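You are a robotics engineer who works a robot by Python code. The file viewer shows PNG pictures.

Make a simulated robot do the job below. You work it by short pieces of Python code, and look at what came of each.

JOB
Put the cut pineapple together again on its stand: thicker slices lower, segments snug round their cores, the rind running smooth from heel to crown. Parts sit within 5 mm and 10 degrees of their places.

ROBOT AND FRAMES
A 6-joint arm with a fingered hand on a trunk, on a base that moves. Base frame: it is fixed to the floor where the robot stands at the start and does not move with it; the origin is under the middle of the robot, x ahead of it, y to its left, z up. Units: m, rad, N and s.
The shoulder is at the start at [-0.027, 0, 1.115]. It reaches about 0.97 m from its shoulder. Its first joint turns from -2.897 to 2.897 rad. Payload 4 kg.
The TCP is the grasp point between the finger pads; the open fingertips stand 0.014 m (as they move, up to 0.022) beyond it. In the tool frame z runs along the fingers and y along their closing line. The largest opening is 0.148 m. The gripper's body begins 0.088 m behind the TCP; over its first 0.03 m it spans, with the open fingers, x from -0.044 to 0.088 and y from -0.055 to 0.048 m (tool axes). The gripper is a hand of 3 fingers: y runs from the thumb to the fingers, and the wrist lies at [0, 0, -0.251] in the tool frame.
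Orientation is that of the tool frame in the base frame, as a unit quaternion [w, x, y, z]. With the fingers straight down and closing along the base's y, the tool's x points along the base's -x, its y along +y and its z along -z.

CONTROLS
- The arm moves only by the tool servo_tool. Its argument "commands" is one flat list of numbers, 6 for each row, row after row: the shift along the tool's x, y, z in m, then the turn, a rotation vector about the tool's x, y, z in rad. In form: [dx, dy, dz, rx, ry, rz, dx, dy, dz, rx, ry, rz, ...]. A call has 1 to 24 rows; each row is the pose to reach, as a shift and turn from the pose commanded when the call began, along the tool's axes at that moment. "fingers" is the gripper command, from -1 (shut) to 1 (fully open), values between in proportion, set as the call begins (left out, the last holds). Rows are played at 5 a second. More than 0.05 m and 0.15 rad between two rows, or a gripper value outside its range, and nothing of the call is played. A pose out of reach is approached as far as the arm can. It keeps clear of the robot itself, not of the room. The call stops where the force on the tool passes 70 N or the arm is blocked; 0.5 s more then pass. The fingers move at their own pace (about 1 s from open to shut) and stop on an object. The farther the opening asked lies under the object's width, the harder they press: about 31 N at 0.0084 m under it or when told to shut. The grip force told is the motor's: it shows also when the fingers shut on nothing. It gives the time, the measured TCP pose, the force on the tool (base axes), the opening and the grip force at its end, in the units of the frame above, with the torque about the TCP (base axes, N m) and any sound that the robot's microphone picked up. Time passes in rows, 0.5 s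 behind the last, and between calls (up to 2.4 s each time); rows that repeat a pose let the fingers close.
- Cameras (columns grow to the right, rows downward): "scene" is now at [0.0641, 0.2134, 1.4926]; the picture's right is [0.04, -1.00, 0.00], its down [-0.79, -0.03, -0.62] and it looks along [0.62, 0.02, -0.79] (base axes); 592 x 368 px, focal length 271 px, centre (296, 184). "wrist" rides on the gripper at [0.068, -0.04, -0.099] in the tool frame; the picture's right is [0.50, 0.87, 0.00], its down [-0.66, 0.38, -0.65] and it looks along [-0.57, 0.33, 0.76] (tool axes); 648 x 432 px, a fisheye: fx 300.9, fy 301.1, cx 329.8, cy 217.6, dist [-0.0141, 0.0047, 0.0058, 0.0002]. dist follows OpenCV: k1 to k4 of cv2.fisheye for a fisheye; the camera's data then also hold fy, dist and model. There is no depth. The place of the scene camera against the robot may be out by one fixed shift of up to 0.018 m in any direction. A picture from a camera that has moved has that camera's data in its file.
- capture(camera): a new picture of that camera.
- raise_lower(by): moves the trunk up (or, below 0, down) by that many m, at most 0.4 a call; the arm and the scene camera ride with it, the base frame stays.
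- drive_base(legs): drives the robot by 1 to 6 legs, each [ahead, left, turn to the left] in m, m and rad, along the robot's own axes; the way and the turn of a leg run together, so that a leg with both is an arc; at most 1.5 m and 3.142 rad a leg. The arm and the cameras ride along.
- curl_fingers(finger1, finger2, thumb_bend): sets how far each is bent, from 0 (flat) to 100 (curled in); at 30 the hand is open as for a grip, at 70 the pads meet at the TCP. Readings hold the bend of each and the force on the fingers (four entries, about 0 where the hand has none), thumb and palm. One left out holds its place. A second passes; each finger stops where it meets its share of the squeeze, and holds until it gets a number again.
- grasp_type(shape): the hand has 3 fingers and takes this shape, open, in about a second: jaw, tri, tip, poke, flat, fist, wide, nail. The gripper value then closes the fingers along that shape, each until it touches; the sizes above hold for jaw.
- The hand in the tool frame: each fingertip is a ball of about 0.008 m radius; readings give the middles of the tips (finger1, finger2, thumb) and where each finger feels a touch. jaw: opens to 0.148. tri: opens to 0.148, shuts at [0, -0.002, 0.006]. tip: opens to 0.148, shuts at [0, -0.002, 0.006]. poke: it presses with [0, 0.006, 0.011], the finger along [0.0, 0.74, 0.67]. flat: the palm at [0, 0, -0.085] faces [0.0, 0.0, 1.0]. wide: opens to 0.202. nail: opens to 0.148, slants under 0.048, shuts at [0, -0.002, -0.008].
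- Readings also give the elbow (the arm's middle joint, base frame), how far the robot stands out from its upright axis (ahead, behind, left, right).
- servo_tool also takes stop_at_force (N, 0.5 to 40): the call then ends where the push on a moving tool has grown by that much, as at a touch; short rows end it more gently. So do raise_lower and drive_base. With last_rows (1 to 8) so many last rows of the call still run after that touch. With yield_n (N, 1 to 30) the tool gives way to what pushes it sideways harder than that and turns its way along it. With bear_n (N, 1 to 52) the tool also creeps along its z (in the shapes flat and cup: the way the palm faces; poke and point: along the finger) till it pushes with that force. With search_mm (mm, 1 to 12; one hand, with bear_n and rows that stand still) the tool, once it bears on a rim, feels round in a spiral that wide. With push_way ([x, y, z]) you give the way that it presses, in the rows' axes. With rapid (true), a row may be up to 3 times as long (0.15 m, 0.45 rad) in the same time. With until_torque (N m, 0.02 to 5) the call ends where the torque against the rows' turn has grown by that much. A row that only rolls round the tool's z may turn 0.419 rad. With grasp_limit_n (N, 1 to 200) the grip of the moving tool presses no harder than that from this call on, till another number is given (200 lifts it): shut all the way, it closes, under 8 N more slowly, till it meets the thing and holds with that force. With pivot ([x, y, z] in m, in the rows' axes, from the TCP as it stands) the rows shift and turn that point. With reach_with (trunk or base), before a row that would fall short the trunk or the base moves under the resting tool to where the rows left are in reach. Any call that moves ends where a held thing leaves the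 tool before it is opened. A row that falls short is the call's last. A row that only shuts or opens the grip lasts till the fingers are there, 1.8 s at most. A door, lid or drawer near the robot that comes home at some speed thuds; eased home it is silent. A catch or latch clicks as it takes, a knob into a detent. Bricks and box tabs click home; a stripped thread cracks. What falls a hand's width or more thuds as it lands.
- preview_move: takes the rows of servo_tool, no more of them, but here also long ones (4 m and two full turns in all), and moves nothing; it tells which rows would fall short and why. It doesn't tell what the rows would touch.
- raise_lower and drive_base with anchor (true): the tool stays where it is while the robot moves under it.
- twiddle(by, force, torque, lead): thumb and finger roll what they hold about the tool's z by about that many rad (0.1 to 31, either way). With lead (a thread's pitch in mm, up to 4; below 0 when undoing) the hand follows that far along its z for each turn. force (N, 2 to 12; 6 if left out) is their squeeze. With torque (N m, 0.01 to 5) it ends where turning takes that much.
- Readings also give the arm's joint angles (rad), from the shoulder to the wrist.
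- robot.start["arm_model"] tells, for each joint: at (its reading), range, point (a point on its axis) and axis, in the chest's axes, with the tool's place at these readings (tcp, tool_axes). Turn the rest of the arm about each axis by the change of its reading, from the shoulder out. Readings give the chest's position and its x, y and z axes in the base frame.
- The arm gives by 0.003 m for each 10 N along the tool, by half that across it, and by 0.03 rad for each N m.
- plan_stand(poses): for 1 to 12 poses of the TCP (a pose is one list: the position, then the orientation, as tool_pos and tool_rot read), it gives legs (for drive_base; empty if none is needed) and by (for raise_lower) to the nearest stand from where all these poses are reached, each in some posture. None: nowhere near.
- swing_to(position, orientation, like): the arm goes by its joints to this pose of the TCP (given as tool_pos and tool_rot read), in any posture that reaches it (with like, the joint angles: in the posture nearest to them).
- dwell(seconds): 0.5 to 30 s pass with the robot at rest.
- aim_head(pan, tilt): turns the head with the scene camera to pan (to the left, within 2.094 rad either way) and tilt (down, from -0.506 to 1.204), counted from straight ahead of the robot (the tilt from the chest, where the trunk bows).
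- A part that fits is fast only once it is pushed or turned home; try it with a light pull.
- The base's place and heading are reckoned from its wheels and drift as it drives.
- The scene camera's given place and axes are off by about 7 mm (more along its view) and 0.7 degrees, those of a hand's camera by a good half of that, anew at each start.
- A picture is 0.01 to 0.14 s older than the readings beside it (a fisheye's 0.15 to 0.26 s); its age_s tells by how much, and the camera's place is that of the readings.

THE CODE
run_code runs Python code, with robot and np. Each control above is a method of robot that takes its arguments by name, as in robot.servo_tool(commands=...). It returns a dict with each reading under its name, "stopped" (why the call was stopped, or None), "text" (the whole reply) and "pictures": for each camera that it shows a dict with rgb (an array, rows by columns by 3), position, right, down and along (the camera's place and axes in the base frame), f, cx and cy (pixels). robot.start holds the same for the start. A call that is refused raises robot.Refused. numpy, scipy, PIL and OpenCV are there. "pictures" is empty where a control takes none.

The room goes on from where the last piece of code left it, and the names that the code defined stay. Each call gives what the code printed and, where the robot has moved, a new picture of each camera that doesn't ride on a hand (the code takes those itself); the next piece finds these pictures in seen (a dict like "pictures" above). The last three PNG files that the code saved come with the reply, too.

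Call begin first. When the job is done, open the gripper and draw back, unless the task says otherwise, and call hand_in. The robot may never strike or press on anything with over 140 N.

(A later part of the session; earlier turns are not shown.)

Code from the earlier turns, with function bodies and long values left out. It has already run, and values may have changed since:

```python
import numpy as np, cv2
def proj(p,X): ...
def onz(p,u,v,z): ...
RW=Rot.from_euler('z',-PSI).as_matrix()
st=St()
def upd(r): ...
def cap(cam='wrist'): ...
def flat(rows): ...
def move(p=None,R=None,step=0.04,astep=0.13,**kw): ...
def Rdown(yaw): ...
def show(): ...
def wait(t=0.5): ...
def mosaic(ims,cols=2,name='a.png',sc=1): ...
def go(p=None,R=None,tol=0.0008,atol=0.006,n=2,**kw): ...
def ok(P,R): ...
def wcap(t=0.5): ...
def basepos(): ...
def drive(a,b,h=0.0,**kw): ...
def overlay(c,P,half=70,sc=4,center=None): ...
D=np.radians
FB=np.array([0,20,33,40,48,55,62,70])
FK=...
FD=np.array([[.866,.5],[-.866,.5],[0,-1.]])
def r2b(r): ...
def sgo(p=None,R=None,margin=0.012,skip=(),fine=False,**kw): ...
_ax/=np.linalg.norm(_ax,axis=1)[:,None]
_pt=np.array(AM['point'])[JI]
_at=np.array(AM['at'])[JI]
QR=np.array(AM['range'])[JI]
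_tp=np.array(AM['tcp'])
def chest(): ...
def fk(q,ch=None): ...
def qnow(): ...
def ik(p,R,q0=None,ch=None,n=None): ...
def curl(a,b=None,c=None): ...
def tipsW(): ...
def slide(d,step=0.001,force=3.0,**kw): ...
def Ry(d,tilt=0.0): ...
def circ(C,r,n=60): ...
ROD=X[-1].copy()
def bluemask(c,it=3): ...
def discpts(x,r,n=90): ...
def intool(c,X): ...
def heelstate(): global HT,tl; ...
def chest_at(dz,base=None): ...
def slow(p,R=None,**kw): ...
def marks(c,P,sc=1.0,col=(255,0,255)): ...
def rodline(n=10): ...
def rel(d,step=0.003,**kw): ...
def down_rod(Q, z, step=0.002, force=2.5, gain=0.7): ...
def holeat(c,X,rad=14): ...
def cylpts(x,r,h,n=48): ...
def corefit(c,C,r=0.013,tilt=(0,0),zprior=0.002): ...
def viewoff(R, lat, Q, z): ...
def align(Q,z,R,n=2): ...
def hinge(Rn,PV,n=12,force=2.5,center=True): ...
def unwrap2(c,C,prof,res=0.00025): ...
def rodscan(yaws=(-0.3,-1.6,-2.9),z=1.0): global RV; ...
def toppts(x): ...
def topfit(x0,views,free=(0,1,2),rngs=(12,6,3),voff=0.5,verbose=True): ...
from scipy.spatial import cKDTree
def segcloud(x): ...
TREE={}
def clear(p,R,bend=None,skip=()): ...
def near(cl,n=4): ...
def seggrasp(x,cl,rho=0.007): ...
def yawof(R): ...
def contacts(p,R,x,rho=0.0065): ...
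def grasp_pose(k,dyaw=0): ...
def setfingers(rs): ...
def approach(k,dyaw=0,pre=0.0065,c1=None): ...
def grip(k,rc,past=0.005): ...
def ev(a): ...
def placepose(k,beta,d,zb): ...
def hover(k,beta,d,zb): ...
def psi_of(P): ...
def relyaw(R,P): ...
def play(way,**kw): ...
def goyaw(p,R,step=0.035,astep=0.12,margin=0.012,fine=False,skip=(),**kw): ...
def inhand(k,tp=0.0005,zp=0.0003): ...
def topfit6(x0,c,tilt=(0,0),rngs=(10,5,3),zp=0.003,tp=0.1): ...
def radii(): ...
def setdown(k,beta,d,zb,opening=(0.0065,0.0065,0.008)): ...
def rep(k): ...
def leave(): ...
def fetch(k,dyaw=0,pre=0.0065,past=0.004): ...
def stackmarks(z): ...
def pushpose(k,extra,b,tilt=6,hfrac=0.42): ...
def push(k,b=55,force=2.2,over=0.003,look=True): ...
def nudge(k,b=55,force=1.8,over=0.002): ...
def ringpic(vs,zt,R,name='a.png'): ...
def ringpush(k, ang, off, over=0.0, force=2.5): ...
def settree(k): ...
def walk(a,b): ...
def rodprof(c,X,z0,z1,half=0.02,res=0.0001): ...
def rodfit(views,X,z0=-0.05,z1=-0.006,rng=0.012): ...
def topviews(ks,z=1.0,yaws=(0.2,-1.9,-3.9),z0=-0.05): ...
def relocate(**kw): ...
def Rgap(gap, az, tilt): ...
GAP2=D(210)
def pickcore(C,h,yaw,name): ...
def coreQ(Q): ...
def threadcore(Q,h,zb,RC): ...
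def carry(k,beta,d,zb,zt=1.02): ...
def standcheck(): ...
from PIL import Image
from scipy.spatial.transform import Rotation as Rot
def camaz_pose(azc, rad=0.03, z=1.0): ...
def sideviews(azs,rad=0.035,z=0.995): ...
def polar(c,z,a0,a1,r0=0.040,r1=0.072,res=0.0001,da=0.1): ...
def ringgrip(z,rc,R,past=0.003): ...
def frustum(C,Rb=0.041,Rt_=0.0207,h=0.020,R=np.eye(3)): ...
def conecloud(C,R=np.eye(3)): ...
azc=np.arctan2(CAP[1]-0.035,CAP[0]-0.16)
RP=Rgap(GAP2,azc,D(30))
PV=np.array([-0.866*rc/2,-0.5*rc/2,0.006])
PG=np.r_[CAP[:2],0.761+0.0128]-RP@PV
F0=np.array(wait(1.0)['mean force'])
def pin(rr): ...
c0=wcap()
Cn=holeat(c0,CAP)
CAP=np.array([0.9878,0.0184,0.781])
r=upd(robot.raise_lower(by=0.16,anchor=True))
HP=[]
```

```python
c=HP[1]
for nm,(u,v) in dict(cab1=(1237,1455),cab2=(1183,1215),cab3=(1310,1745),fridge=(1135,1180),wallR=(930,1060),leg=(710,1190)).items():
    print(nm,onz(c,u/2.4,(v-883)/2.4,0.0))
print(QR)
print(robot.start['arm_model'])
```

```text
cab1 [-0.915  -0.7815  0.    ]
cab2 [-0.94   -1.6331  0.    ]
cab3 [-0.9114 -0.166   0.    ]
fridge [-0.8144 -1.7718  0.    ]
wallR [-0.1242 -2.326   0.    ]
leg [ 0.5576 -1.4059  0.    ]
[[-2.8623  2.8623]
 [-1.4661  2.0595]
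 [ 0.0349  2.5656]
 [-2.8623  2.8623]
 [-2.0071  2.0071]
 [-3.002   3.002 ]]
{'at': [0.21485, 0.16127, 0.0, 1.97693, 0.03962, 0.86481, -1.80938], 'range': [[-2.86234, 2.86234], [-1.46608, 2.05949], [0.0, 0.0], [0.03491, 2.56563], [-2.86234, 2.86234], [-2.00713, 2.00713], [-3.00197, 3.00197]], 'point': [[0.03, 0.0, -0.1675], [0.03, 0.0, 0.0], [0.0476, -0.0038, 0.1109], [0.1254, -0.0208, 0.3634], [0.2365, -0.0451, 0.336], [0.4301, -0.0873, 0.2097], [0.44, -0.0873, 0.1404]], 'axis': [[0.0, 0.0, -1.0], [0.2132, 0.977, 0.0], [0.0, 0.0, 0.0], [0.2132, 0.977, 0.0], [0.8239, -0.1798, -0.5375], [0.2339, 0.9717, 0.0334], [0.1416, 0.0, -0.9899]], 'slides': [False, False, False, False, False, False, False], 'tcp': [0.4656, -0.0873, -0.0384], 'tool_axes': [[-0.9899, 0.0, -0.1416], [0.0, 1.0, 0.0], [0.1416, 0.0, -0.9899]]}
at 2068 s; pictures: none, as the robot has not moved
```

```python
upd(robot.aim_head(pan=-0.45,tilt=0.9))
r=drive(0.195,-0.17); print(r['stopped'],basepos(),st.p)
def shoulder(): return fk(qnow())[0]*0+chest()[0]+chest()[1]@[0.03,0,0]
print(shoulder())
def dragpose(C,tilt=None,rc=0.0375,ztip=0.781):
    s=shoulder(); az=np.arctan2(C[1]-s[1],C[0]-s[0]); dist=np.hypot(*(np.asarray(C[:2])-s[:2]))
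    R=Rgap(GAP2,az,D(tilt)); PV=np.array([-0.866*rc/2,-0.5*rc/2,0.006]); return np.r_[C[:2],ztip]-R@PV,R
def armpts(q):
    cp,cR=chest(); R=cR.copy(); t=cp.copy(); Pn=[]
    Rs=Rot.from_rotvec(_ax*(q-_at)[:,None]).as_matrix()
    for i in range(6):
        Pn.append(R@_pt[i]+t); t=t+R@(_pt[i]-Rs[i]@_pt[i]); R=R@Rs[i]
    return np.array(Pn+[R@_tp+t])
def armclear(q,top=None):
    P=armpts(q); L=np.concatenate([np.linspace(P[i],P[i+1],15) for i in range(1,5)]); top=ROD[2] if top is None else top
    A=np.array([np.r_[ROD[:2],z] for z in np.linspace(0.78,top,12)]); return round(float(np.linalg.norm(L[:,None]-A[None],axis=2).min()),3)
q=None
for C,tl in [((0.988,0.018),36),((0.965,-0.1),33),((0.955,-0.28),33),((0.90,-0.40),30),((0.83,-0.48),25),((0.72,-0.56),15)]:
    p,R=dragpose(C,tl); o=ik(p,R,q0=q); q=o[0]; print(C,p,o,armclear(q),near(clear(p,R,bend=[54,54,54],skip=('cap',)),3))
```

```text
base [ 0.2014 -0.171 ] -0.002 chest [ 0.139  -0.1724  1.1164] pitch 0.144 out [0.49, 0.286, 0.355, 0.26] travel [-0.263, 0.054]
None [ 0.2014 -0.171  -0.002 ] [ 0.6167 -0.0495  1.0215]
[ 0.1687 -0.1724  1.1121]
(0.988, 0.018) [0.9993 0.0206 0.7969] (array([-0.2254,  1.3288,  0.5403, -0.0481,  0.5037,  1.066 ]), 0.0002, array([2.58, 0.73, 0.51, 2.8 , 1.13, 1.93]), 0.42) 0.319 [('table', 12.0), ('wall', 44.6), ('board', 98.9)]
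(0.965, -0.1) [ 0.9774 -0.0989  0.7962] (array([-0.0895,  1.1595,  0.8811, -0.0267,  0.3812,  1.063 ]), 0.0, array([2.66, 0.78, 0.6 , 2.81, 1.54, 1.93]), 0.38) 0.292 [('table', 12.0), ('wall', 65.0), ('board', 78.5)]
(0.955, -0.28) [ 0.9673 -0.2817  0.7962] (array([0.1344, 1.1387, 0.929 , 0.041 , 0.355 , 1.0215]), 0.0, array([2.73, 0.91, 0.87, 2.82, 1.64, 1.94]), 0.34) 0.205 [('table', 12.0), ('wall', 75.2), ('ringD', 159.3)]
(0.9, -0.4) [ 0.9126 -0.4039  0.7956] (array([0.2983, 1.0808, 1.0495, 0.0966, 0.3507, 0.9829]), 0.0, array([2.56, 0.94, 0.93, 2.77, 1.66, 1.99]), 0.34) 0.159 [('table', 12.0), ('ringD', 109.5), ('core', 117.9)]
(0.83, -0.48) [ 0.8431 -0.4861  0.7944] (array([0.4308, 1.0257, 1.1589, 0.1329, 0.3917, 0.9572]), 0.0, array([2.43, 0.99, 1.05, 2.73, 1.62, 2.03]), 0.35) 0.149 [('table', 12.0), ('ringD', 95.5), ('stack', 101.2)]
(0.72, -0.56) [ 0.7335 -0.5695  0.7916] (array([0.6074, 0.9837, 1.2393, 0.1486, 0.5419, 0.9507]), 0.0, array([2.25, 1.05, 1.15, 2.71, 1.47, 2.05]), 0.41) 0.184 [('table', 12.0), ('plate', 99.3), ('stack', 103.4)]
at 2072 s; pictures: scene
```

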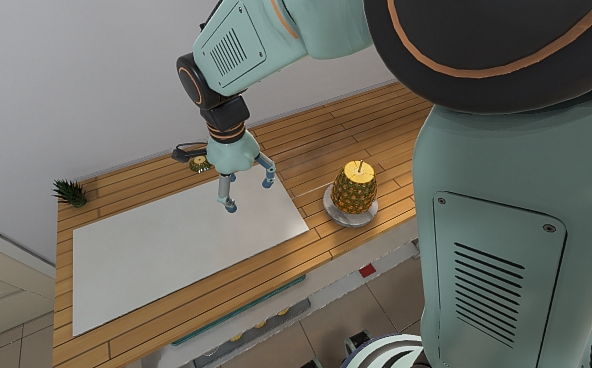

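```python
curl(56,54,54)
p,R=dragpose(CAP,35)
goyaw(np.array([0.80,-0.02,0.97]),Rgap(GAP2,D(13),D(12)))
sgo(p+[-0.04,-0.005,0.07],R,step=0.025); sgo(p+[0,0,0.03],R,step=0.015,fine=True,margin=0.005)
c=wcap(); Cn=holeat(c,CAP,rad=22); print(Cn); CAP=Cn.copy(); TREE['cap']=cKDTree(conecloud(CAP))
print(radii())
def pinchmid(): T=tipsW(); return (T[1]+T[2])/2
def seat(C,tilt):
    p,R=dragpose(C,tilt); go(np.r_[p[:2],max(st.p[2],p[2]+0.008)],R)
    e=C[:2]-pinchmid()[:2]
    if np.linalg.norm(e)>0.0015: go(st.p+np.r_[e,0],R)
    if st.p[2]>p[2]+0.009: slide([0,0,p[2]+0.008-st.p[2]],step=0.002,force=2.0)
    r=slide([0,0,-0.014],step=0.001,force=1.5); ff=r['finger forces']; print('seated',bool(r['stopped']),pinchmid(),ff[1],ff[4])
def dragby(d,dyaw=0.0,press=2.2,step=0.005):
    d=np.r_[d,0]; n=int(min(24,max(2,np.ceil(np.linalg.norm(d)/step)))); pv=st.R.T@(pinchmid()-st.p); dl=st.R.T@d; w=st.R.T@[0,0,dyaw]
    r=upd(robot.servo_tool(commands=flat([np.r_[dl,w]*(i+1)/n for i in range(n)]),pivot=[float(v) for v in pv],bear_n=press,push_way=[float(v) for v in st.R.T@[0,0,-1.0]]))
    c=wcap(0.5); m=pinchmid(); C=holeat(c,np.r_[m[:2],0.781],rad=30); ff=st.r['finger forces']
    print('cap',C[:2],'off mm',((C-m)[:2]*1000).round(1),'tip z',m[2].round(4),'ff',ff[1],ff[4],'F',(RW@np.array(st.r['mean force'])).round(1),r['stopped']); return c,C
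seat(CAP,35)
c,CAP=dragby([-0.006,-0.03],dyaw=D(-2))
mosaic([overlay(c,frustum(CAP),150,3)],cols=1)
```

```text
[0.989 0.016 0.781]
[0.033  0.0376 0.0381]
STOPPED: stopped in row 11: the force on the tool changed by as much as was asked; the commanded pose now lies on the row's line, as far along as the tool got
seated True [0.9874 0.0179 0.78  ] 1.7 1.4
STOPPED: stopped in row 4: the held thing left the tool; the commanded pose is now the measured one
cap [0.9865 0.0094] off mm [-0.6  1.7] tip z 0.7811 ff 2.1 0.9 F [-0.2 -0.2  1.2] stopped in row 4: the held thing left the tool; the commanded pose is now the measured one
at 2089 s; pictures: scene, a.png
```

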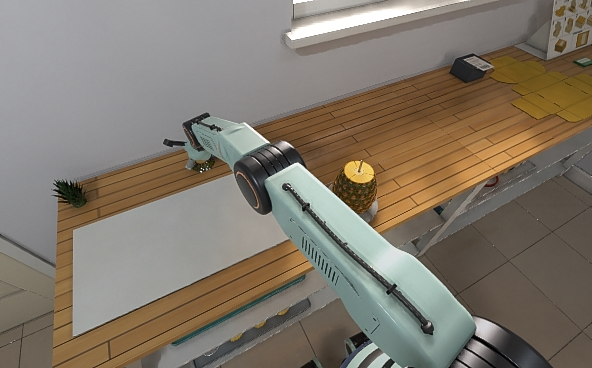

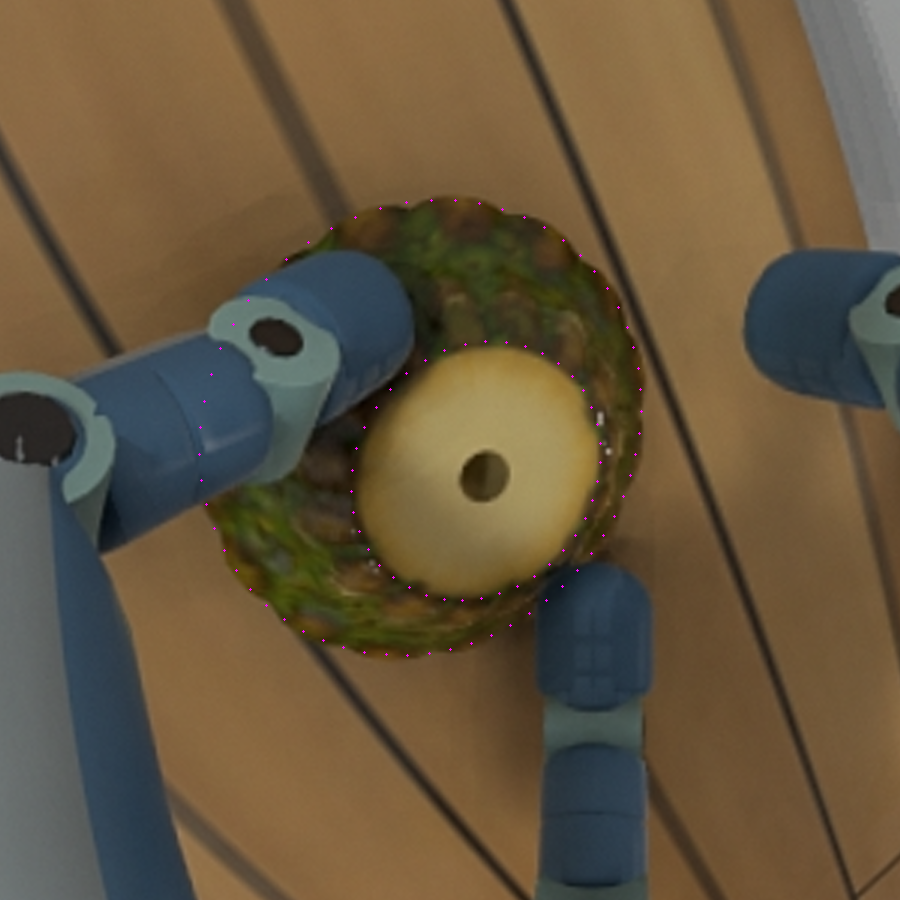

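```python
def azof(C): s=shoulder(); return np.arctan2(C[1]-s[1],C[0]-s[0])
def curaz(): z=st.R[:,2]; return np.arctan2(z[1],z[0])
def dragto(T,maxn=12,L=0.05,press=3.2,step=0.003):
    global CAP
    for i in range(maxn):
        d=np.asarray(T)-CAP[:2]; n=np.linalg.norm(d)
        if n<0.004: break
        d=d*min(1,L/n); dy=np.clip(azof(CAP[:2]+d)-curaz(),-0.12,0.12)
        c,CAP=dragby(d,dy,press=press,step=step); TREE['cap']=cKDTree(conecloud(CAP))
        m=pinchmid()
        if np.linalg.norm((CAP-m)[:2])>0.008 or not 0.774<m[2]<0.788: print('off centre'); break
    return c
c=dragto((0.965,-0.10),maxn=4)
mosaic([overlay(c,frustum(CAP),150,3)],cols=1)
```

```text
STOPPED: stopped in row 4: the held thing left the tool; the commanded pose is now the measured one
cap [0.9858 0.0035] off mm [0.2 1.3] tip z 0.7801 ff 2.2 1.5 F [ 0.4 -0.6  1.5] stopped in row 4: the held thing left the tool; the commanded pose is now the measured one
STOPPED: stopped in row 5: the held thing left the tool; the commanded pose is now the measured one
cap [ 0.9836 -0.0059] off mm [1.7 1.7] tip z 0.7803 ff 2.7 1.7 F [-0.2 -0.6  2.2] stopped in row 5: the held thing left the tool; the commanded pose is now the measured one
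STOPPED: stopped in row 12: the held thing left the tool; the commanded pose is now the measured one
cap [ 0.984  -0.0363] off mm [9.5 2.9] tip z 0.7787 ff 0.9 1.0 F [-0.4  0.6  1.6] stopped in row 12: the held thing left the tool; the commanded pose is now the measured one
off centre
at 2096 s; pictures: scene, a.png
```

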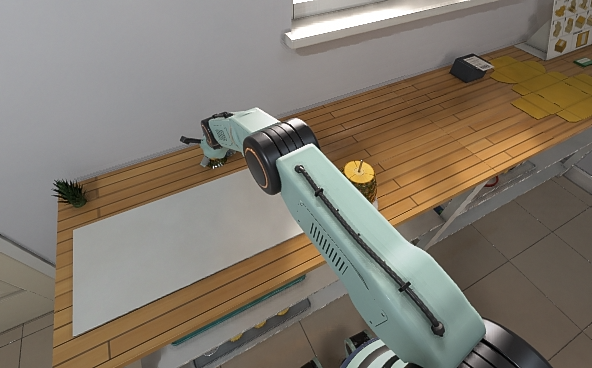

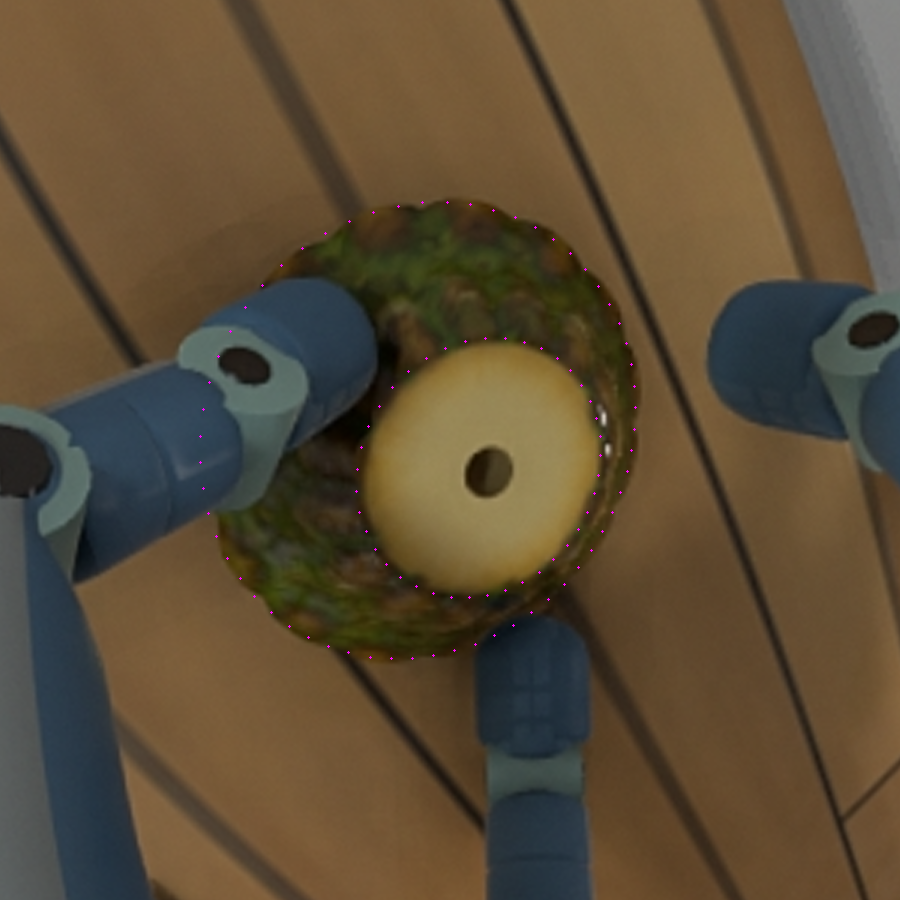

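```python
move(st.p+[0,0,0.025],step=0.006)
GP_=D(245); ZT=0.7765
curl(54,54,r2b(0.05)); 
def pushR(C,tilt): return Rgap(GP_,azof(C),D(tilt))
def thumbpose(P,R): return np.r_[P[:2],ZT]-R@np.array(st.r['fingertips'][2])
def findcap(c,G_,rad=26):
    C=holeat(c,np.r_[G_[:2],0.781],rad=rad)
    uv=proj(c,circ(C,0.011,24)).round().astype(int); px=c['rgb'][np.clip(uv[:,1],0,431),np.clip(uv[:,0],0,647)].astype(float)
    good=((px[:,0]>px[:,2]*1.15)&(px[:,1]>0.72*px[:,0])&(px[:,0]>60)).mean()
    if good<0.6: raise RuntimeError(f'hole not confirmed {good}')
    return C
u=np.array([-0.25,-0.97]); R=pushR(CAP,34); p=thumbpose(CAP[:2]-u*0.043,R)
print(p,ik(p,R),near(clear(p,R)))
sgo(p+[0,0,0.03],R,margin=0.004,step=0.015,astep=0.08)
r=slide(p-st.p,step=0.002,force=2.0); print(r['stopped'],tipsW())
c=wcap(); CAP=findcap(c,CAP); print(CAP)
mosaic([overlay(c,frustum(CAP),150,3)],cols=1)
```

```text
STOPPED: stopped in row 2: the held thing left the tool; the commanded pose is now the measured one
[ 1.0332 -0.0099  0.8074] (array([-0.1878,  1.3215,  0.4476, -0.0512,  0.6124,  0.4791]), 0.3179, array([ 2.67,  0.49, -0.03,  2.81,  1.18,  2.04]), 0.43) [('cap', 5.0), ('table', 7.8), ('wall', 18.9), ('board', 194.4)]
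Traceback (most recent call last):
  File "code145", line 15, in <module>
    sgo(p+[0,0,0.03],R,margin=0.004,step=0.015,astep=0.08)
    ~~~^^^^^^^^^^^^^^^^^^^^^^^^^^^^^^^^^^^^^^^^^^^^^^^^^^^
  File "code23", line 42, in sgo
    if v<margin: raise RuntimeError(f'path too close to {k}: {v}')
                 ^^^^^^^^^^^^^^^^^^^^^^^^^^^^^^^^^^^^^^^^^^^^^^^^^
RuntimeError: path too close to cap: 0.0028
at 2098 s; pictures: scene
```

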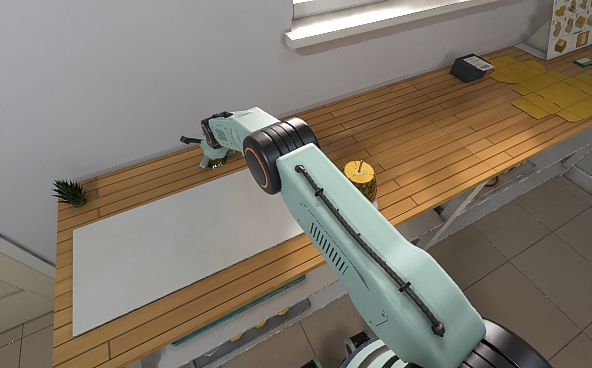

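```python
def mv(p,R=None,**kw):
    for i in range(4):
        r=move(p,R,**kw)
        if not (r['stopped'] and 'held thing left' in r['stopped']): break
    return r
mv(np.r_[st.p[:2],0.82],step=0.006)
GP_=D(210); ZT=0.7775
curl(57,r2b(0.046),r2b(0.044)); print(radii())
c=wcap(); CAP=findcap(c,CAP); TREE['cap']=cKDTree(conecloud(CAP)); print(CAP)
u=np.array([-0.25,-0.97]); R=pushR(CAP,35); p=thumbpose(CAP[:2]-u*0.040,R)
print(p,ik(p,R),near(clear(p,R)))
sgo(p+[0,0,0.02],R,margin=0.004,step=0.015,astep=0.08,fine=True)
r=slide(p-st.p,step=0.002,force=2.0); print(r['stopped'],tipsW())
c=wcap(); CAP=findcap(c,CAP); print(CAP)
mosaic([overlay(c,frustum(CAP),150,3)],cols=1)
```

```text
[0.0336 0.0463 0.0448]
[ 0.9852 -0.0356  0.781 ]
[ 1.0166 -0.0327  0.7947] (array([-0.1607,  1.4826,  0.2107, -0.0234,  0.6949,  1.0463]), 0.0003, array([2.7 , 0.58, 0.18, 2.84, 1.31, 1.95]), 0.48) [('cap', 2.9), ('table', 7.3), ('wall', 29.7), ('board', 164.7)]
None [[ 1.0445 -0.0267  0.8106]
 [ 1.0048 -0.073   0.777 ]
 [ 0.9928  0.0044  0.7788]]
[ 0.9851 -0.0359  0.781 ]
at 2106 s; pictures: scene, a.png
```

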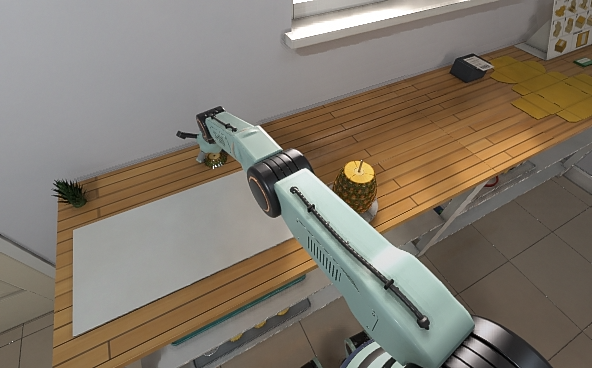

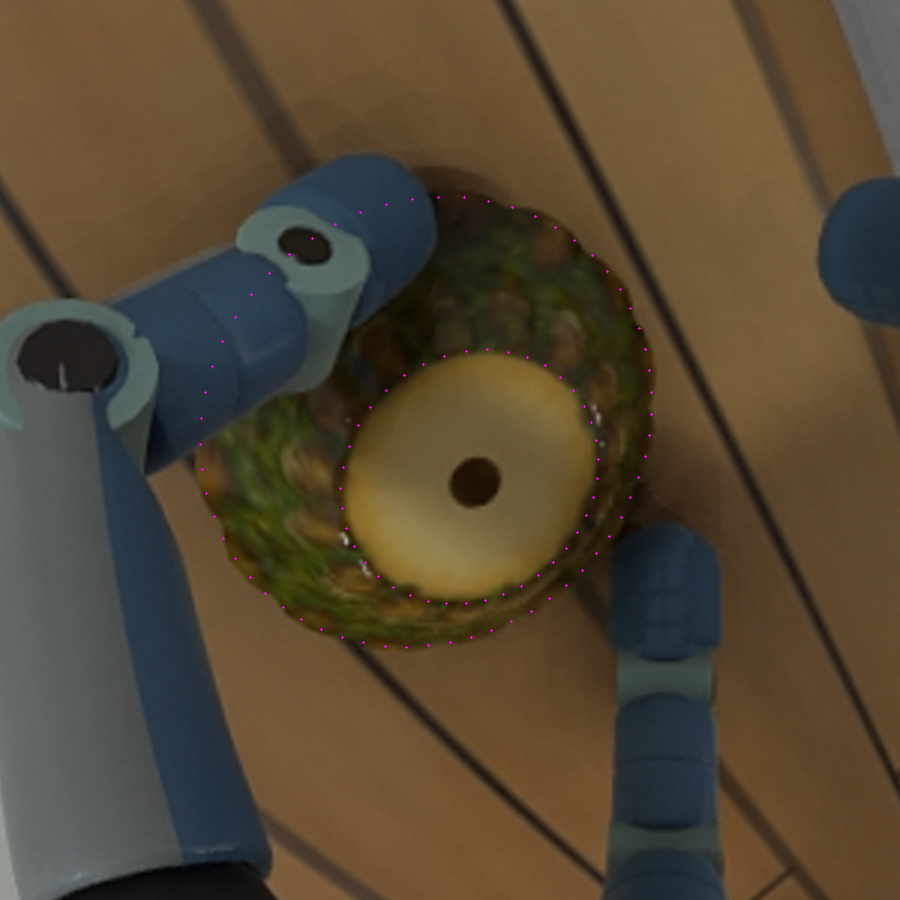

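```python
DC=0.0365
def pushto(T,tilt,maxn=8,L=0.025,tol=0.012):
    global CAP,DC
    for i in range(maxn):
        d=np.asarray(T)-CAP[:2]; n=np.linalg.norm(d)
        if n<tol: break
        u=d/n; l=min(L,n); R=pushR(CAP,tilt); th=tipsW()[2][:2]; v=(CAP[:2]-th); v/=np.linalg.norm(v)
        da=np.clip(np.arctan2(v[0]*u[1]-v[1]*u[0],v@u),-0.45,0.45); u=Rot.from_euler('z',da).as_matrix()[:2,:2]@v
        p0=thumbpose(CAP[:2]-u*(DC+0.003),R); p1=thumbpose(CAP[:2]+u*(l-DC),R)
        cl=clear(p1,R,skip=('cap',)); k_=min((k for k in cl if k not in('table','board')),key=cl.get)
        if cl[k_]<0.02 or cl.get('board',1)<0.002: raise RuntimeError('near '+str(near(cl)))
        if not ok(p1,R): raise RuntimeError('reach')
        if armclear(ik(p1,R)[0])<0.12: raise RuntimeError('arm near the rod')
        mv(p0,R,step=0.006,astep=0.05)
        r=mv(p1,R,step=0.005,stop_at_force=4.0)
        if r['stopped']: raise RuntimeError(r['stopped'])
        c=wcap(); th=tipsW()[2]; old=CAP.copy(); CAP=findcap(c,th[:2]+u*DC); TREE['cap']=cKDTree(conecloud(CAP))
        mvd=CAP[:2]-old[:2]; dist=np.linalg.norm(CAP[:2]-th[:2])
        print('cap',CAP[:2],'aim %.0f went %.0f deg, %.1f mm; dist %.1f tip z %.4f'%(np.degrees(np.arctan2(u[1],u[0])),np.degrees(np.arctan2(mvd[1],mvd[0])),np.linalg.norm(mvd)*1e3,dist*1e3,th[2]))
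        DC=0.6*DC+0.4*np.clip(dist,0.033,0.041)
    return c
c=pushto((0.96,-0.14),35,maxn=4)
mosaic([overlay(c,frustum(CAP),150,3)],cols=1)
```

```text
cap [ 0.9791 -0.0605] aim -104 went -104 deg, 25.3 mm; dist 36.9 tip z 0.7768
cap [ 0.9749 -0.0836] aim -104 went -100 deg, 23.6 mm; dist 36.4 tip z 0.7772
cap [ 0.9683 -0.1053] aim -105 went -107 deg, 22.6 mm; dist 34.6 tip z 0.7779
cap [ 0.964  -0.1287] aim -103 went -100 deg, 23.8 mm; dist 35.5 tip z 0.7775
at 2117 s; pictures: scene, a.png
```

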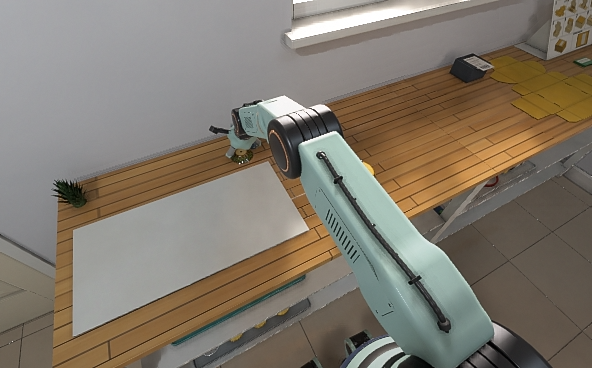

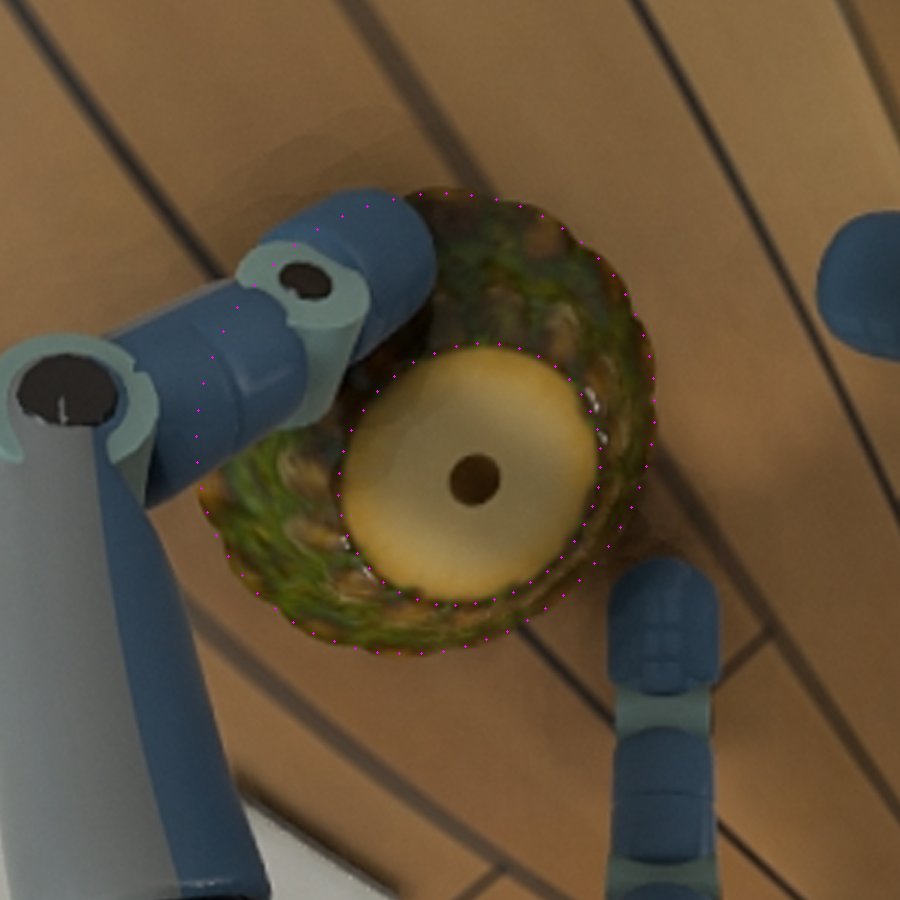

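```python
c=pushto((0.955,-0.27),34,maxn=7,L=0.03,tol=0.02)
c=pushto((0.915,-0.42),33,maxn=7,L=0.03,tol=0.02)
mosaic([overlay(c,frustum(CAP),200,2)],cols=1)
```

```text
cap [ 0.9626 -0.157 ] aim -94 went -93 deg, 28.3 mm; dist 35.1 tip z 0.7779
cap [ 0.9612 -0.1867] aim -94 went -93 deg, 29.8 mm; dist 37.2 tip z 0.7775
cap [ 0.9587 -0.2163] aim -94 went -95 deg, 29.7 mm; dist 35.7 tip z 0.7782
cap [ 0.9572 -0.247 ] aim -94 went -93 deg, 30.7 mm; dist 36.1 tip z 0.7771
cap [ 0.9545 -0.2672] aim -95 went -98 deg, 20.4 mm; dist 35.0 tip z 0.7776
cap [ 0.9477 -0.2974] aim -104 went -103 deg, 31.0 mm; dist 35.9 tip z 0.7764
cap [ 0.9417 -0.3267] aim -105 went -102 deg, 29.9 mm; dist 35.5 tip z 0.7768
cap [ 0.9325 -0.3548] aim -106 went -108 deg, 29.6 mm; dist 35.0 tip z 0.7780
cap [ 0.9248 -0.3836] aim -105 went -105 deg, 29.8 mm; dist 35.9 tip z 0.7782
cap [ 0.917  -0.4146] aim -105 went -104 deg, 31.9 mm; dist 35.8 tip z 0.7769
at 2147 s; pictures: scene, a.png
```

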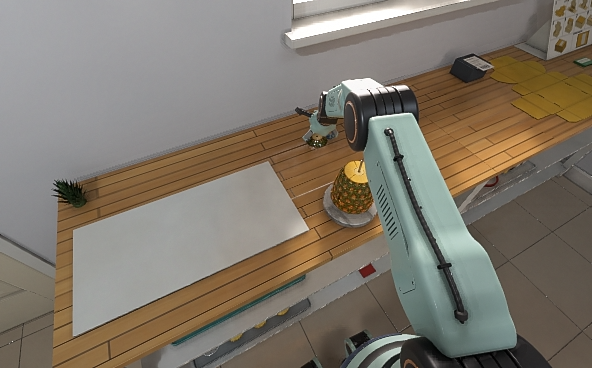

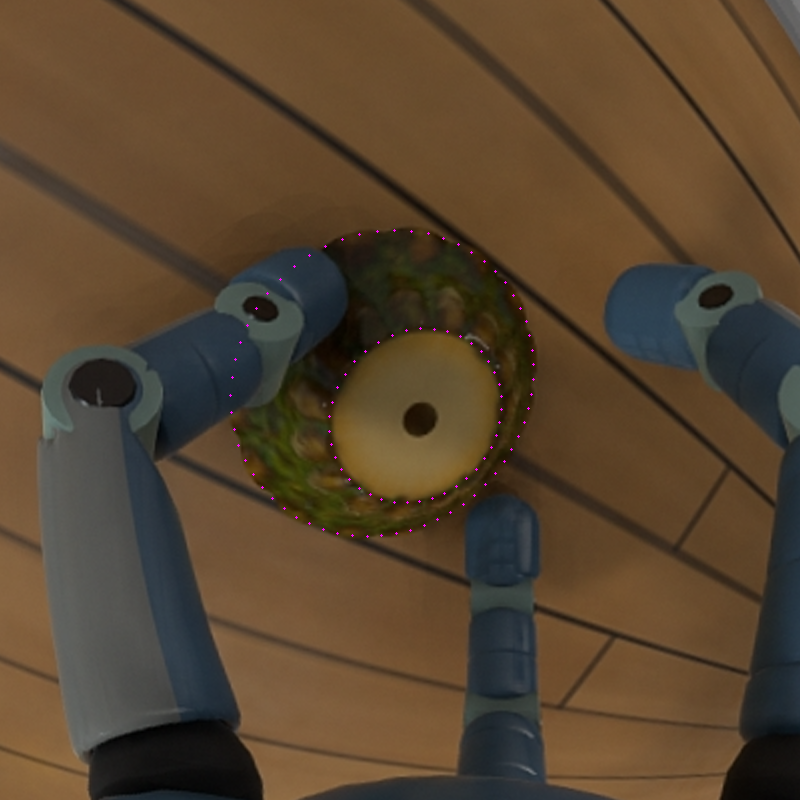

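```python
c=pushto((0.85,-0.54),32,maxn=6,L=0.03,tol=0.02)
c=pushto((0.77,-0.63),30,maxn=6,L=0.03,tol=0.015)
print(near(clear(st.p,st.R)),armclear(qnow()))
mosaic([overlay(c,frustum(CAP),200,2)],cols=1)
```

```text
cap [ 0.902  -0.4401] aim -118 went -120 deg, 29.6 mm; dist 34.4 tip z 0.7785
cap [ 0.8876 -0.4665] aim -118 went -119 deg, 30.1 mm; dist 34.7 tip z 0.7779
cap [ 0.8739 -0.4938] aim -117 went -117 deg, 30.5 mm; dist 35.1 tip z 0.7760
cap [ 0.8604 -0.52  ] aim -117 went -117 deg, 29.5 mm; dist 33.6 tip z 0.7781
cap [ 0.8491 -0.5426] aim -118 went -117 deg, 25.2 mm; dist 34.8 tip z 0.7762
cap [ 0.8295 -0.565 ] aim -132 went -131 deg, 29.8 mm; dist 34.2 tip z 0.7778
cap [ 0.81   -0.5867] aim -133 went -132 deg, 29.2 mm; dist 37.7 tip z 0.7757
cap [ 0.7887 -0.6094] aim -133 went -133 deg, 31.1 mm; dist 35.7 tip z 0.7760
cap [ 0.7707 -0.6313] aim -132 went -130 deg, 28.4 mm; dist 35.9 tip z 0.7776
[('cap', -0.0), ('table', 7.6), ('ringD', 140.0), ('core', 145.5)] 0.193
at 2174 s; pictures: scene, a.png
```

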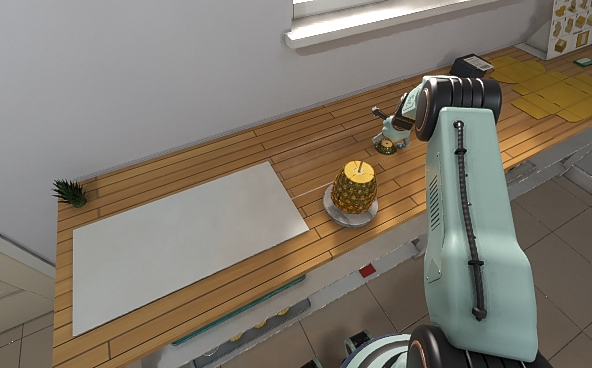

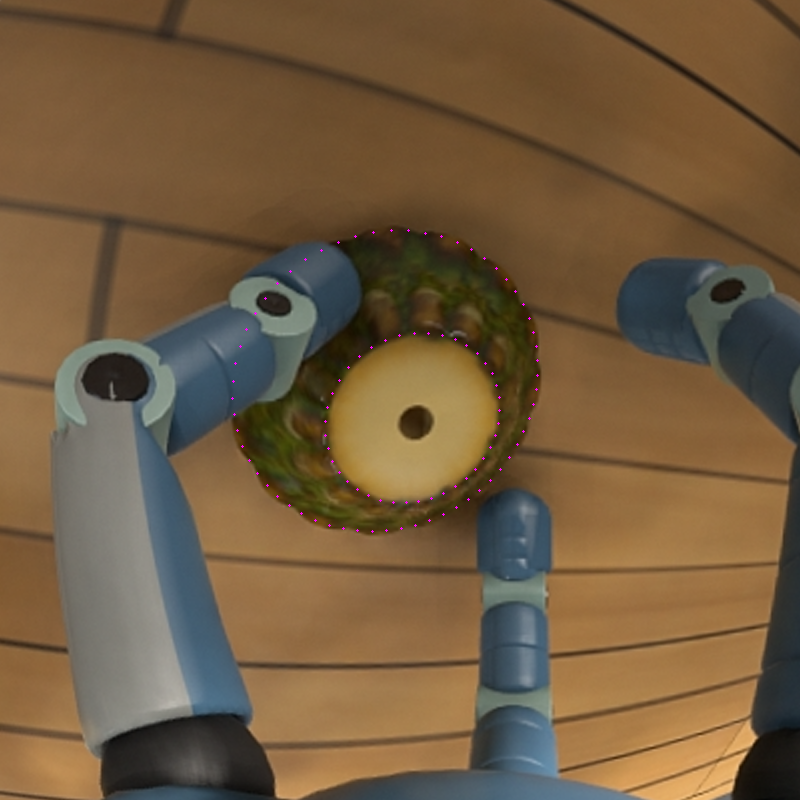

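```python
mv(st.p+[0.002,0.003,0.04],step=0.008)
goyaw(np.array([0.66,-0.62,0.98]),Rdown(-2.3+psi_of(np.array([0.66,-0.62,0]))))
goyaw(np.array([0.60,-0.50,1.08]),Rdown(-1.9+psi_of(np.array([0.6,-0.5,0]))))
r=drive(0.16,-0.47); print(r['stopped'],basepos(),st.p)
upd(robot.aim_head(pan=-0.25,tilt=0.95))
setfingers([0.07]*3)
RV=Ry(np.array([1.0,0,0]),0.0)   # thumb toward the robot, the two fingers behind the piece
print(np.degrees(relyaw(RV,CAP)),ik(np.r_[CAP[:2],0.78],RV))
goyaw(np.r_[CAP[:2]-[0.02,0],0.88],RV); c=wcap(); CAP=findcap(c,CAP,rad=30); TREE['cap']=cKDTree(conecloud(CAP)); print(CAP)
mosaic([overlay(c,frustum(CAP),200,2)],cols=1)
```

```text
base [ 0.1585 -0.4688] 0.013 chest [ 0.1002 -0.4699  1.1169] pitch 0.144 out [0.474, 0.286, 0.356, 0.402] travel [-0.263, 0.054]
None [ 0.1585 -0.4688  0.013 ] [ 0.5643 -0.7947  1.079 ]
-75.84753871832632 (array([ 0.2571,  1.0664,  1.0187,  0.046 ,  0.9173, -0.2709]), 0.0, array([2.2 , 0.99, 0.98, 2.77, 0.86, 2.73]), 0.89)
[ 0.7704 -0.6328  0.781 ]
at 2188 s; pictures: scene, a.png
```

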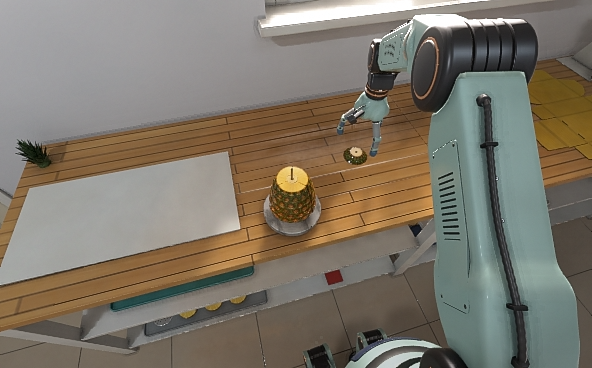

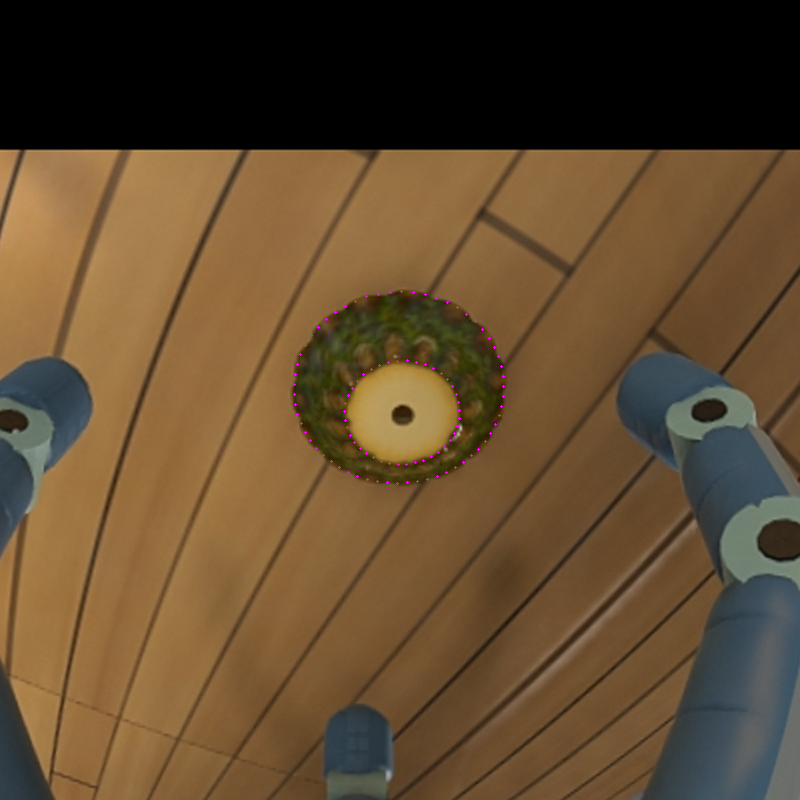

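```python
setfingers([0.052]*3)
PG=np.r_[CAP[:2],0.761+0.0095+0.006]
sgo(PG+[0,0,0.025],RV,margin=0.003,fine=True,step=0.015)
c=wcap(); CAP=findcap(c,CAP); TREE['cap']=cKDTree(conecloud(CAP)); PG[:2]=CAP[:2]; print(CAP)
r=slide(PG-st.p,step=0.0015,force=2.5); print(r['stopped']); go(PG,RV)
F0=np.array(wait(1.5)['mean force']); print('F0',F0,tipsW()[:,2],st.r['finger forces'])
def pin3(rr):
    curl(r2b(rr)); m=np.array(wait(1.0)['mean force']); T=tipsW(); ff=st.r['finger forces']
    print('ask',rr,'radii',radii(),'ff',ff[0],ff[1],ff[4],'F',(RW@m).round(2),'tips z',T[:,2])
    t=st.r.get('touch') or []
    for i,v in enumerate(t):
        if v is not None:
            w=np.array(v)-st.r['fingertips'][i]; W=st.p+st.R@v; print('    touch',i,'radial %.1f z %.1f'%(w[:2]@FD[i]*1e3,w[2]*1e3),' on cap r %.1f h %.1f'%(np.linalg.norm(W[:2]-CAP[:2])*1e3,(W[2]-0.761)*1e3))
for rr in (0.046,0.042,0.039): pin3(rr)
c0=wcap(); mosaic([overlay(c0,frustum(CAP),170,2)],cols=1)
```

```text
[ 0.7708 -0.6322  0.781 ]
None
F0 [-0.24  0.04  0.07] [0.7708 0.7705 0.7715] [0.0, 0.2, 0.1, 0.0, 0.0, 0.0]
ask 0.046 radii [0.0474 0.046  0.0465] ff 0.1 0.0 0.0 F [-0.01  0.14 -0.04] tips z [0.7702 0.7707 0.7703]
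ask 0.042 radii [0.0442 0.044  0.0427] ff 0.1 0.0 0.1 F [ 0.01 -0.2   0.13] tips z [0.7708 0.7702 0.7708]
ask 0.039 radii [0.0373 0.0371 0.0383] ff 3.6 4.4 3.1 F [ 1.2  -0.58  5.74] tips z [0.7725 0.7728 0.7721]
    touch 0 radial -1.3 z 7.5  on cap r 35.8 h 4.0
    touch 1 radial -0.6 z 8.4  on cap r 37.5 h 3.4
    touch 2 radial -4.5 z 5.3  on cap r 33.2 h 5.8
at 2205 s; pictures: scene, a.png
```

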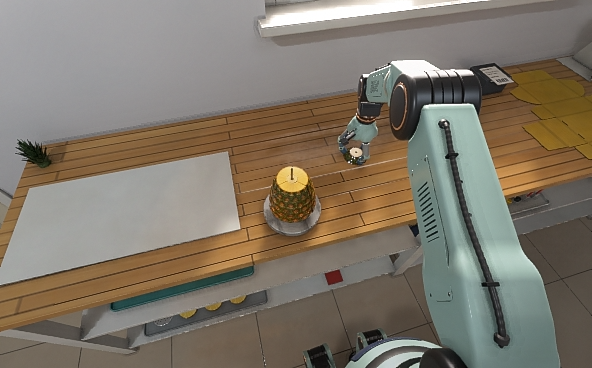

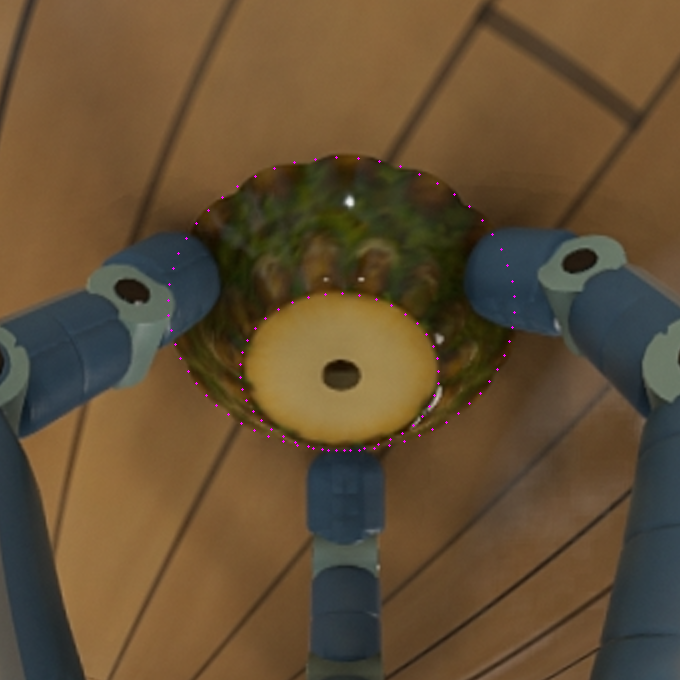

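```python
for i in range(3):
    r=move(st.p+[0,0,0.0025],step=0.00125); m=np.array(wait(0.6)['mean force']); ff=st.r['finger forces']
    print(i,st.p[2].round(4),'radii',radii(),'ff',ff[0],ff[1],ff[4],'Fz',m[2],r['stopped'])
    if ff[0]+ff[1]+ff[4]<1.5: break
c0=wcap(); print(findcap(c0,CAP)); mosaic([overlay(c0,frustum(CAP),170,2)],cols=1)
```

```text
0 0.7782 radii [0.036  0.0372 0.0383] ff 3.6 3.7 1.7 Fz 4.17 None
STOPPED: stopped in row 2: the held thing left the tool; the commanded pose is now the measured one
1 0.7803 radii [0.0396 0.0395 0.0398] ff 0.0 0.0 0.0 Fz -0.17 stopped in row 2: the held thing left the tool; the commanded pose is now the measured one
[ 0.7675 -0.6313  0.781 ]
at 2208 s; pictures: scene, a.png
```

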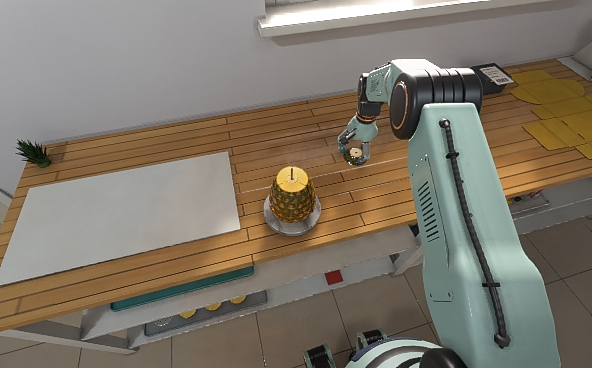

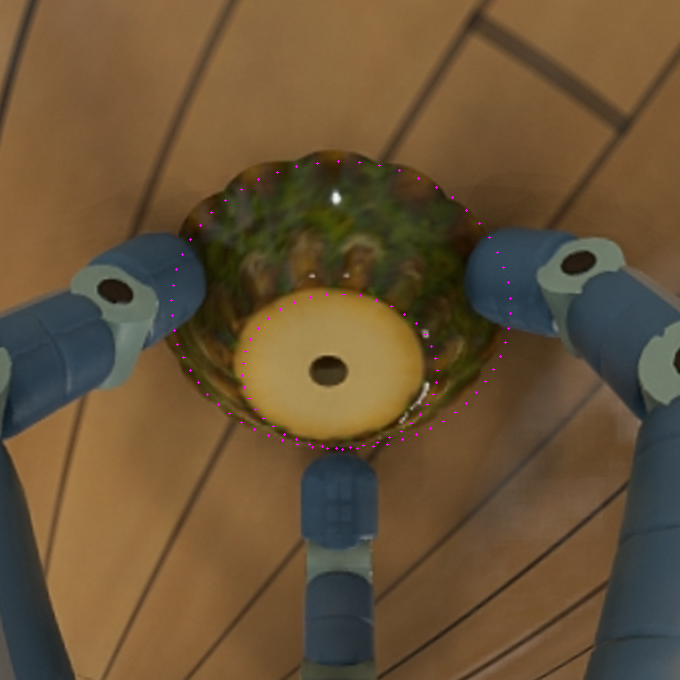

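```python
CAP=findcap(c0,CAP)
setfingers([0.0455,0.0455,0.048]); print(radii())
ZG=0.761+0.011+0.006
go(np.r_[CAP[:2],ZG],RV)
def cageto(T,L=0.07):
    global CAP
    for i in range(8):
        d=np.asarray(T)-CAP[:2]; n=np.linalg.norm(d)
        if n<0.004: break
        u=d/n; p=np.r_[CAP[:2]+u*(min(L,n)+0.008),ZG]
        if not ok(p,RV): raise RuntimeError('reach')
        cl=clear(p,RV,skip=('cap','table'))
        if min(cl.values())<0.03: raise RuntimeError(str(near(cl)))
        r=mv(p,RV,step=0.005,stop_at_force=5.0)
        c=wcap(); CAP=findcap(c,st.p[:2]-u*0.006); print('cap',CAP[:2],'lag mm',((CAP-st.p)[:2]*1e3).round(1),r['stopped'])
        if r['stopped'] and 'force' in r['stopped']: break
        if n<=L: break
    TREE['cap']=cKDTree(conecloud(CAP)); return c
c=cageto((0.555,-0.62))
mosaic([overlay(c,frustum(CAP),215,2)],cols=1)
```

```text
[0.0456 0.0462 0.0493]
Traceback (most recent call last):
  File "code153", line 20, in <module>
    c=cageto((0.555,-0.62))
  File "code153", line 16, in cageto
    c=wcap(); CAP=findcap(c,st.p[:2]-u*0.006); print('cap',CAP[:2],'lag mm',((CAP-st.p)[:2]*1e3).round(1),r['stopped'])
                  ~~~~~~~^^^^^^^^^^^^^^^^^^^^
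  File "code145", line 8, in findcap
    C=holeat(c,np.r_[G_[:2],0.781],rad=rad)
  File "code52", line 5, in holeat
    uv=darkdot2(c|nohm,X,rad); return onz(c,*uv,X[2])
                                      ~~~^^^^^^^^^^^^
TypeError: Value after * must be an iterable, not NoneType
at 2215 s; pictures: scene
```

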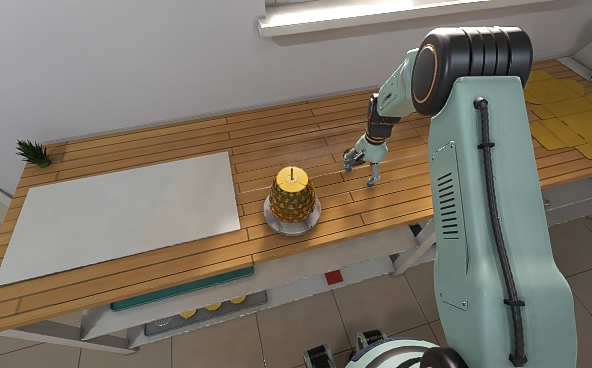

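```python
c=wcap(); show(); print(tipsW())
Image.fromarray(cv2.resize(c['rgb'],None,fx=2,fy=2)).save('a.png')
```

```text
p [ 0.6892 -0.6283  0.777 ] z-axis [ 0.0003 -0.0045 -1.    ] y-axis [1.     0.001  0.0003] F [ 0.3935 -0.3243  0.7   ] w 0.0678 gf 0.0 bend [49.0, 49.0, 47.0] q [0.284, 0.878, 0.0, 1.464, 0.059, 0.66, -0.318]
[[ 0.7127 -0.5878  0.7712]
 [ 0.7128 -0.6686  0.7709]
 [ 0.6399 -0.6284  0.7731]]
at 2215 s; pictures: scene, a.png
```

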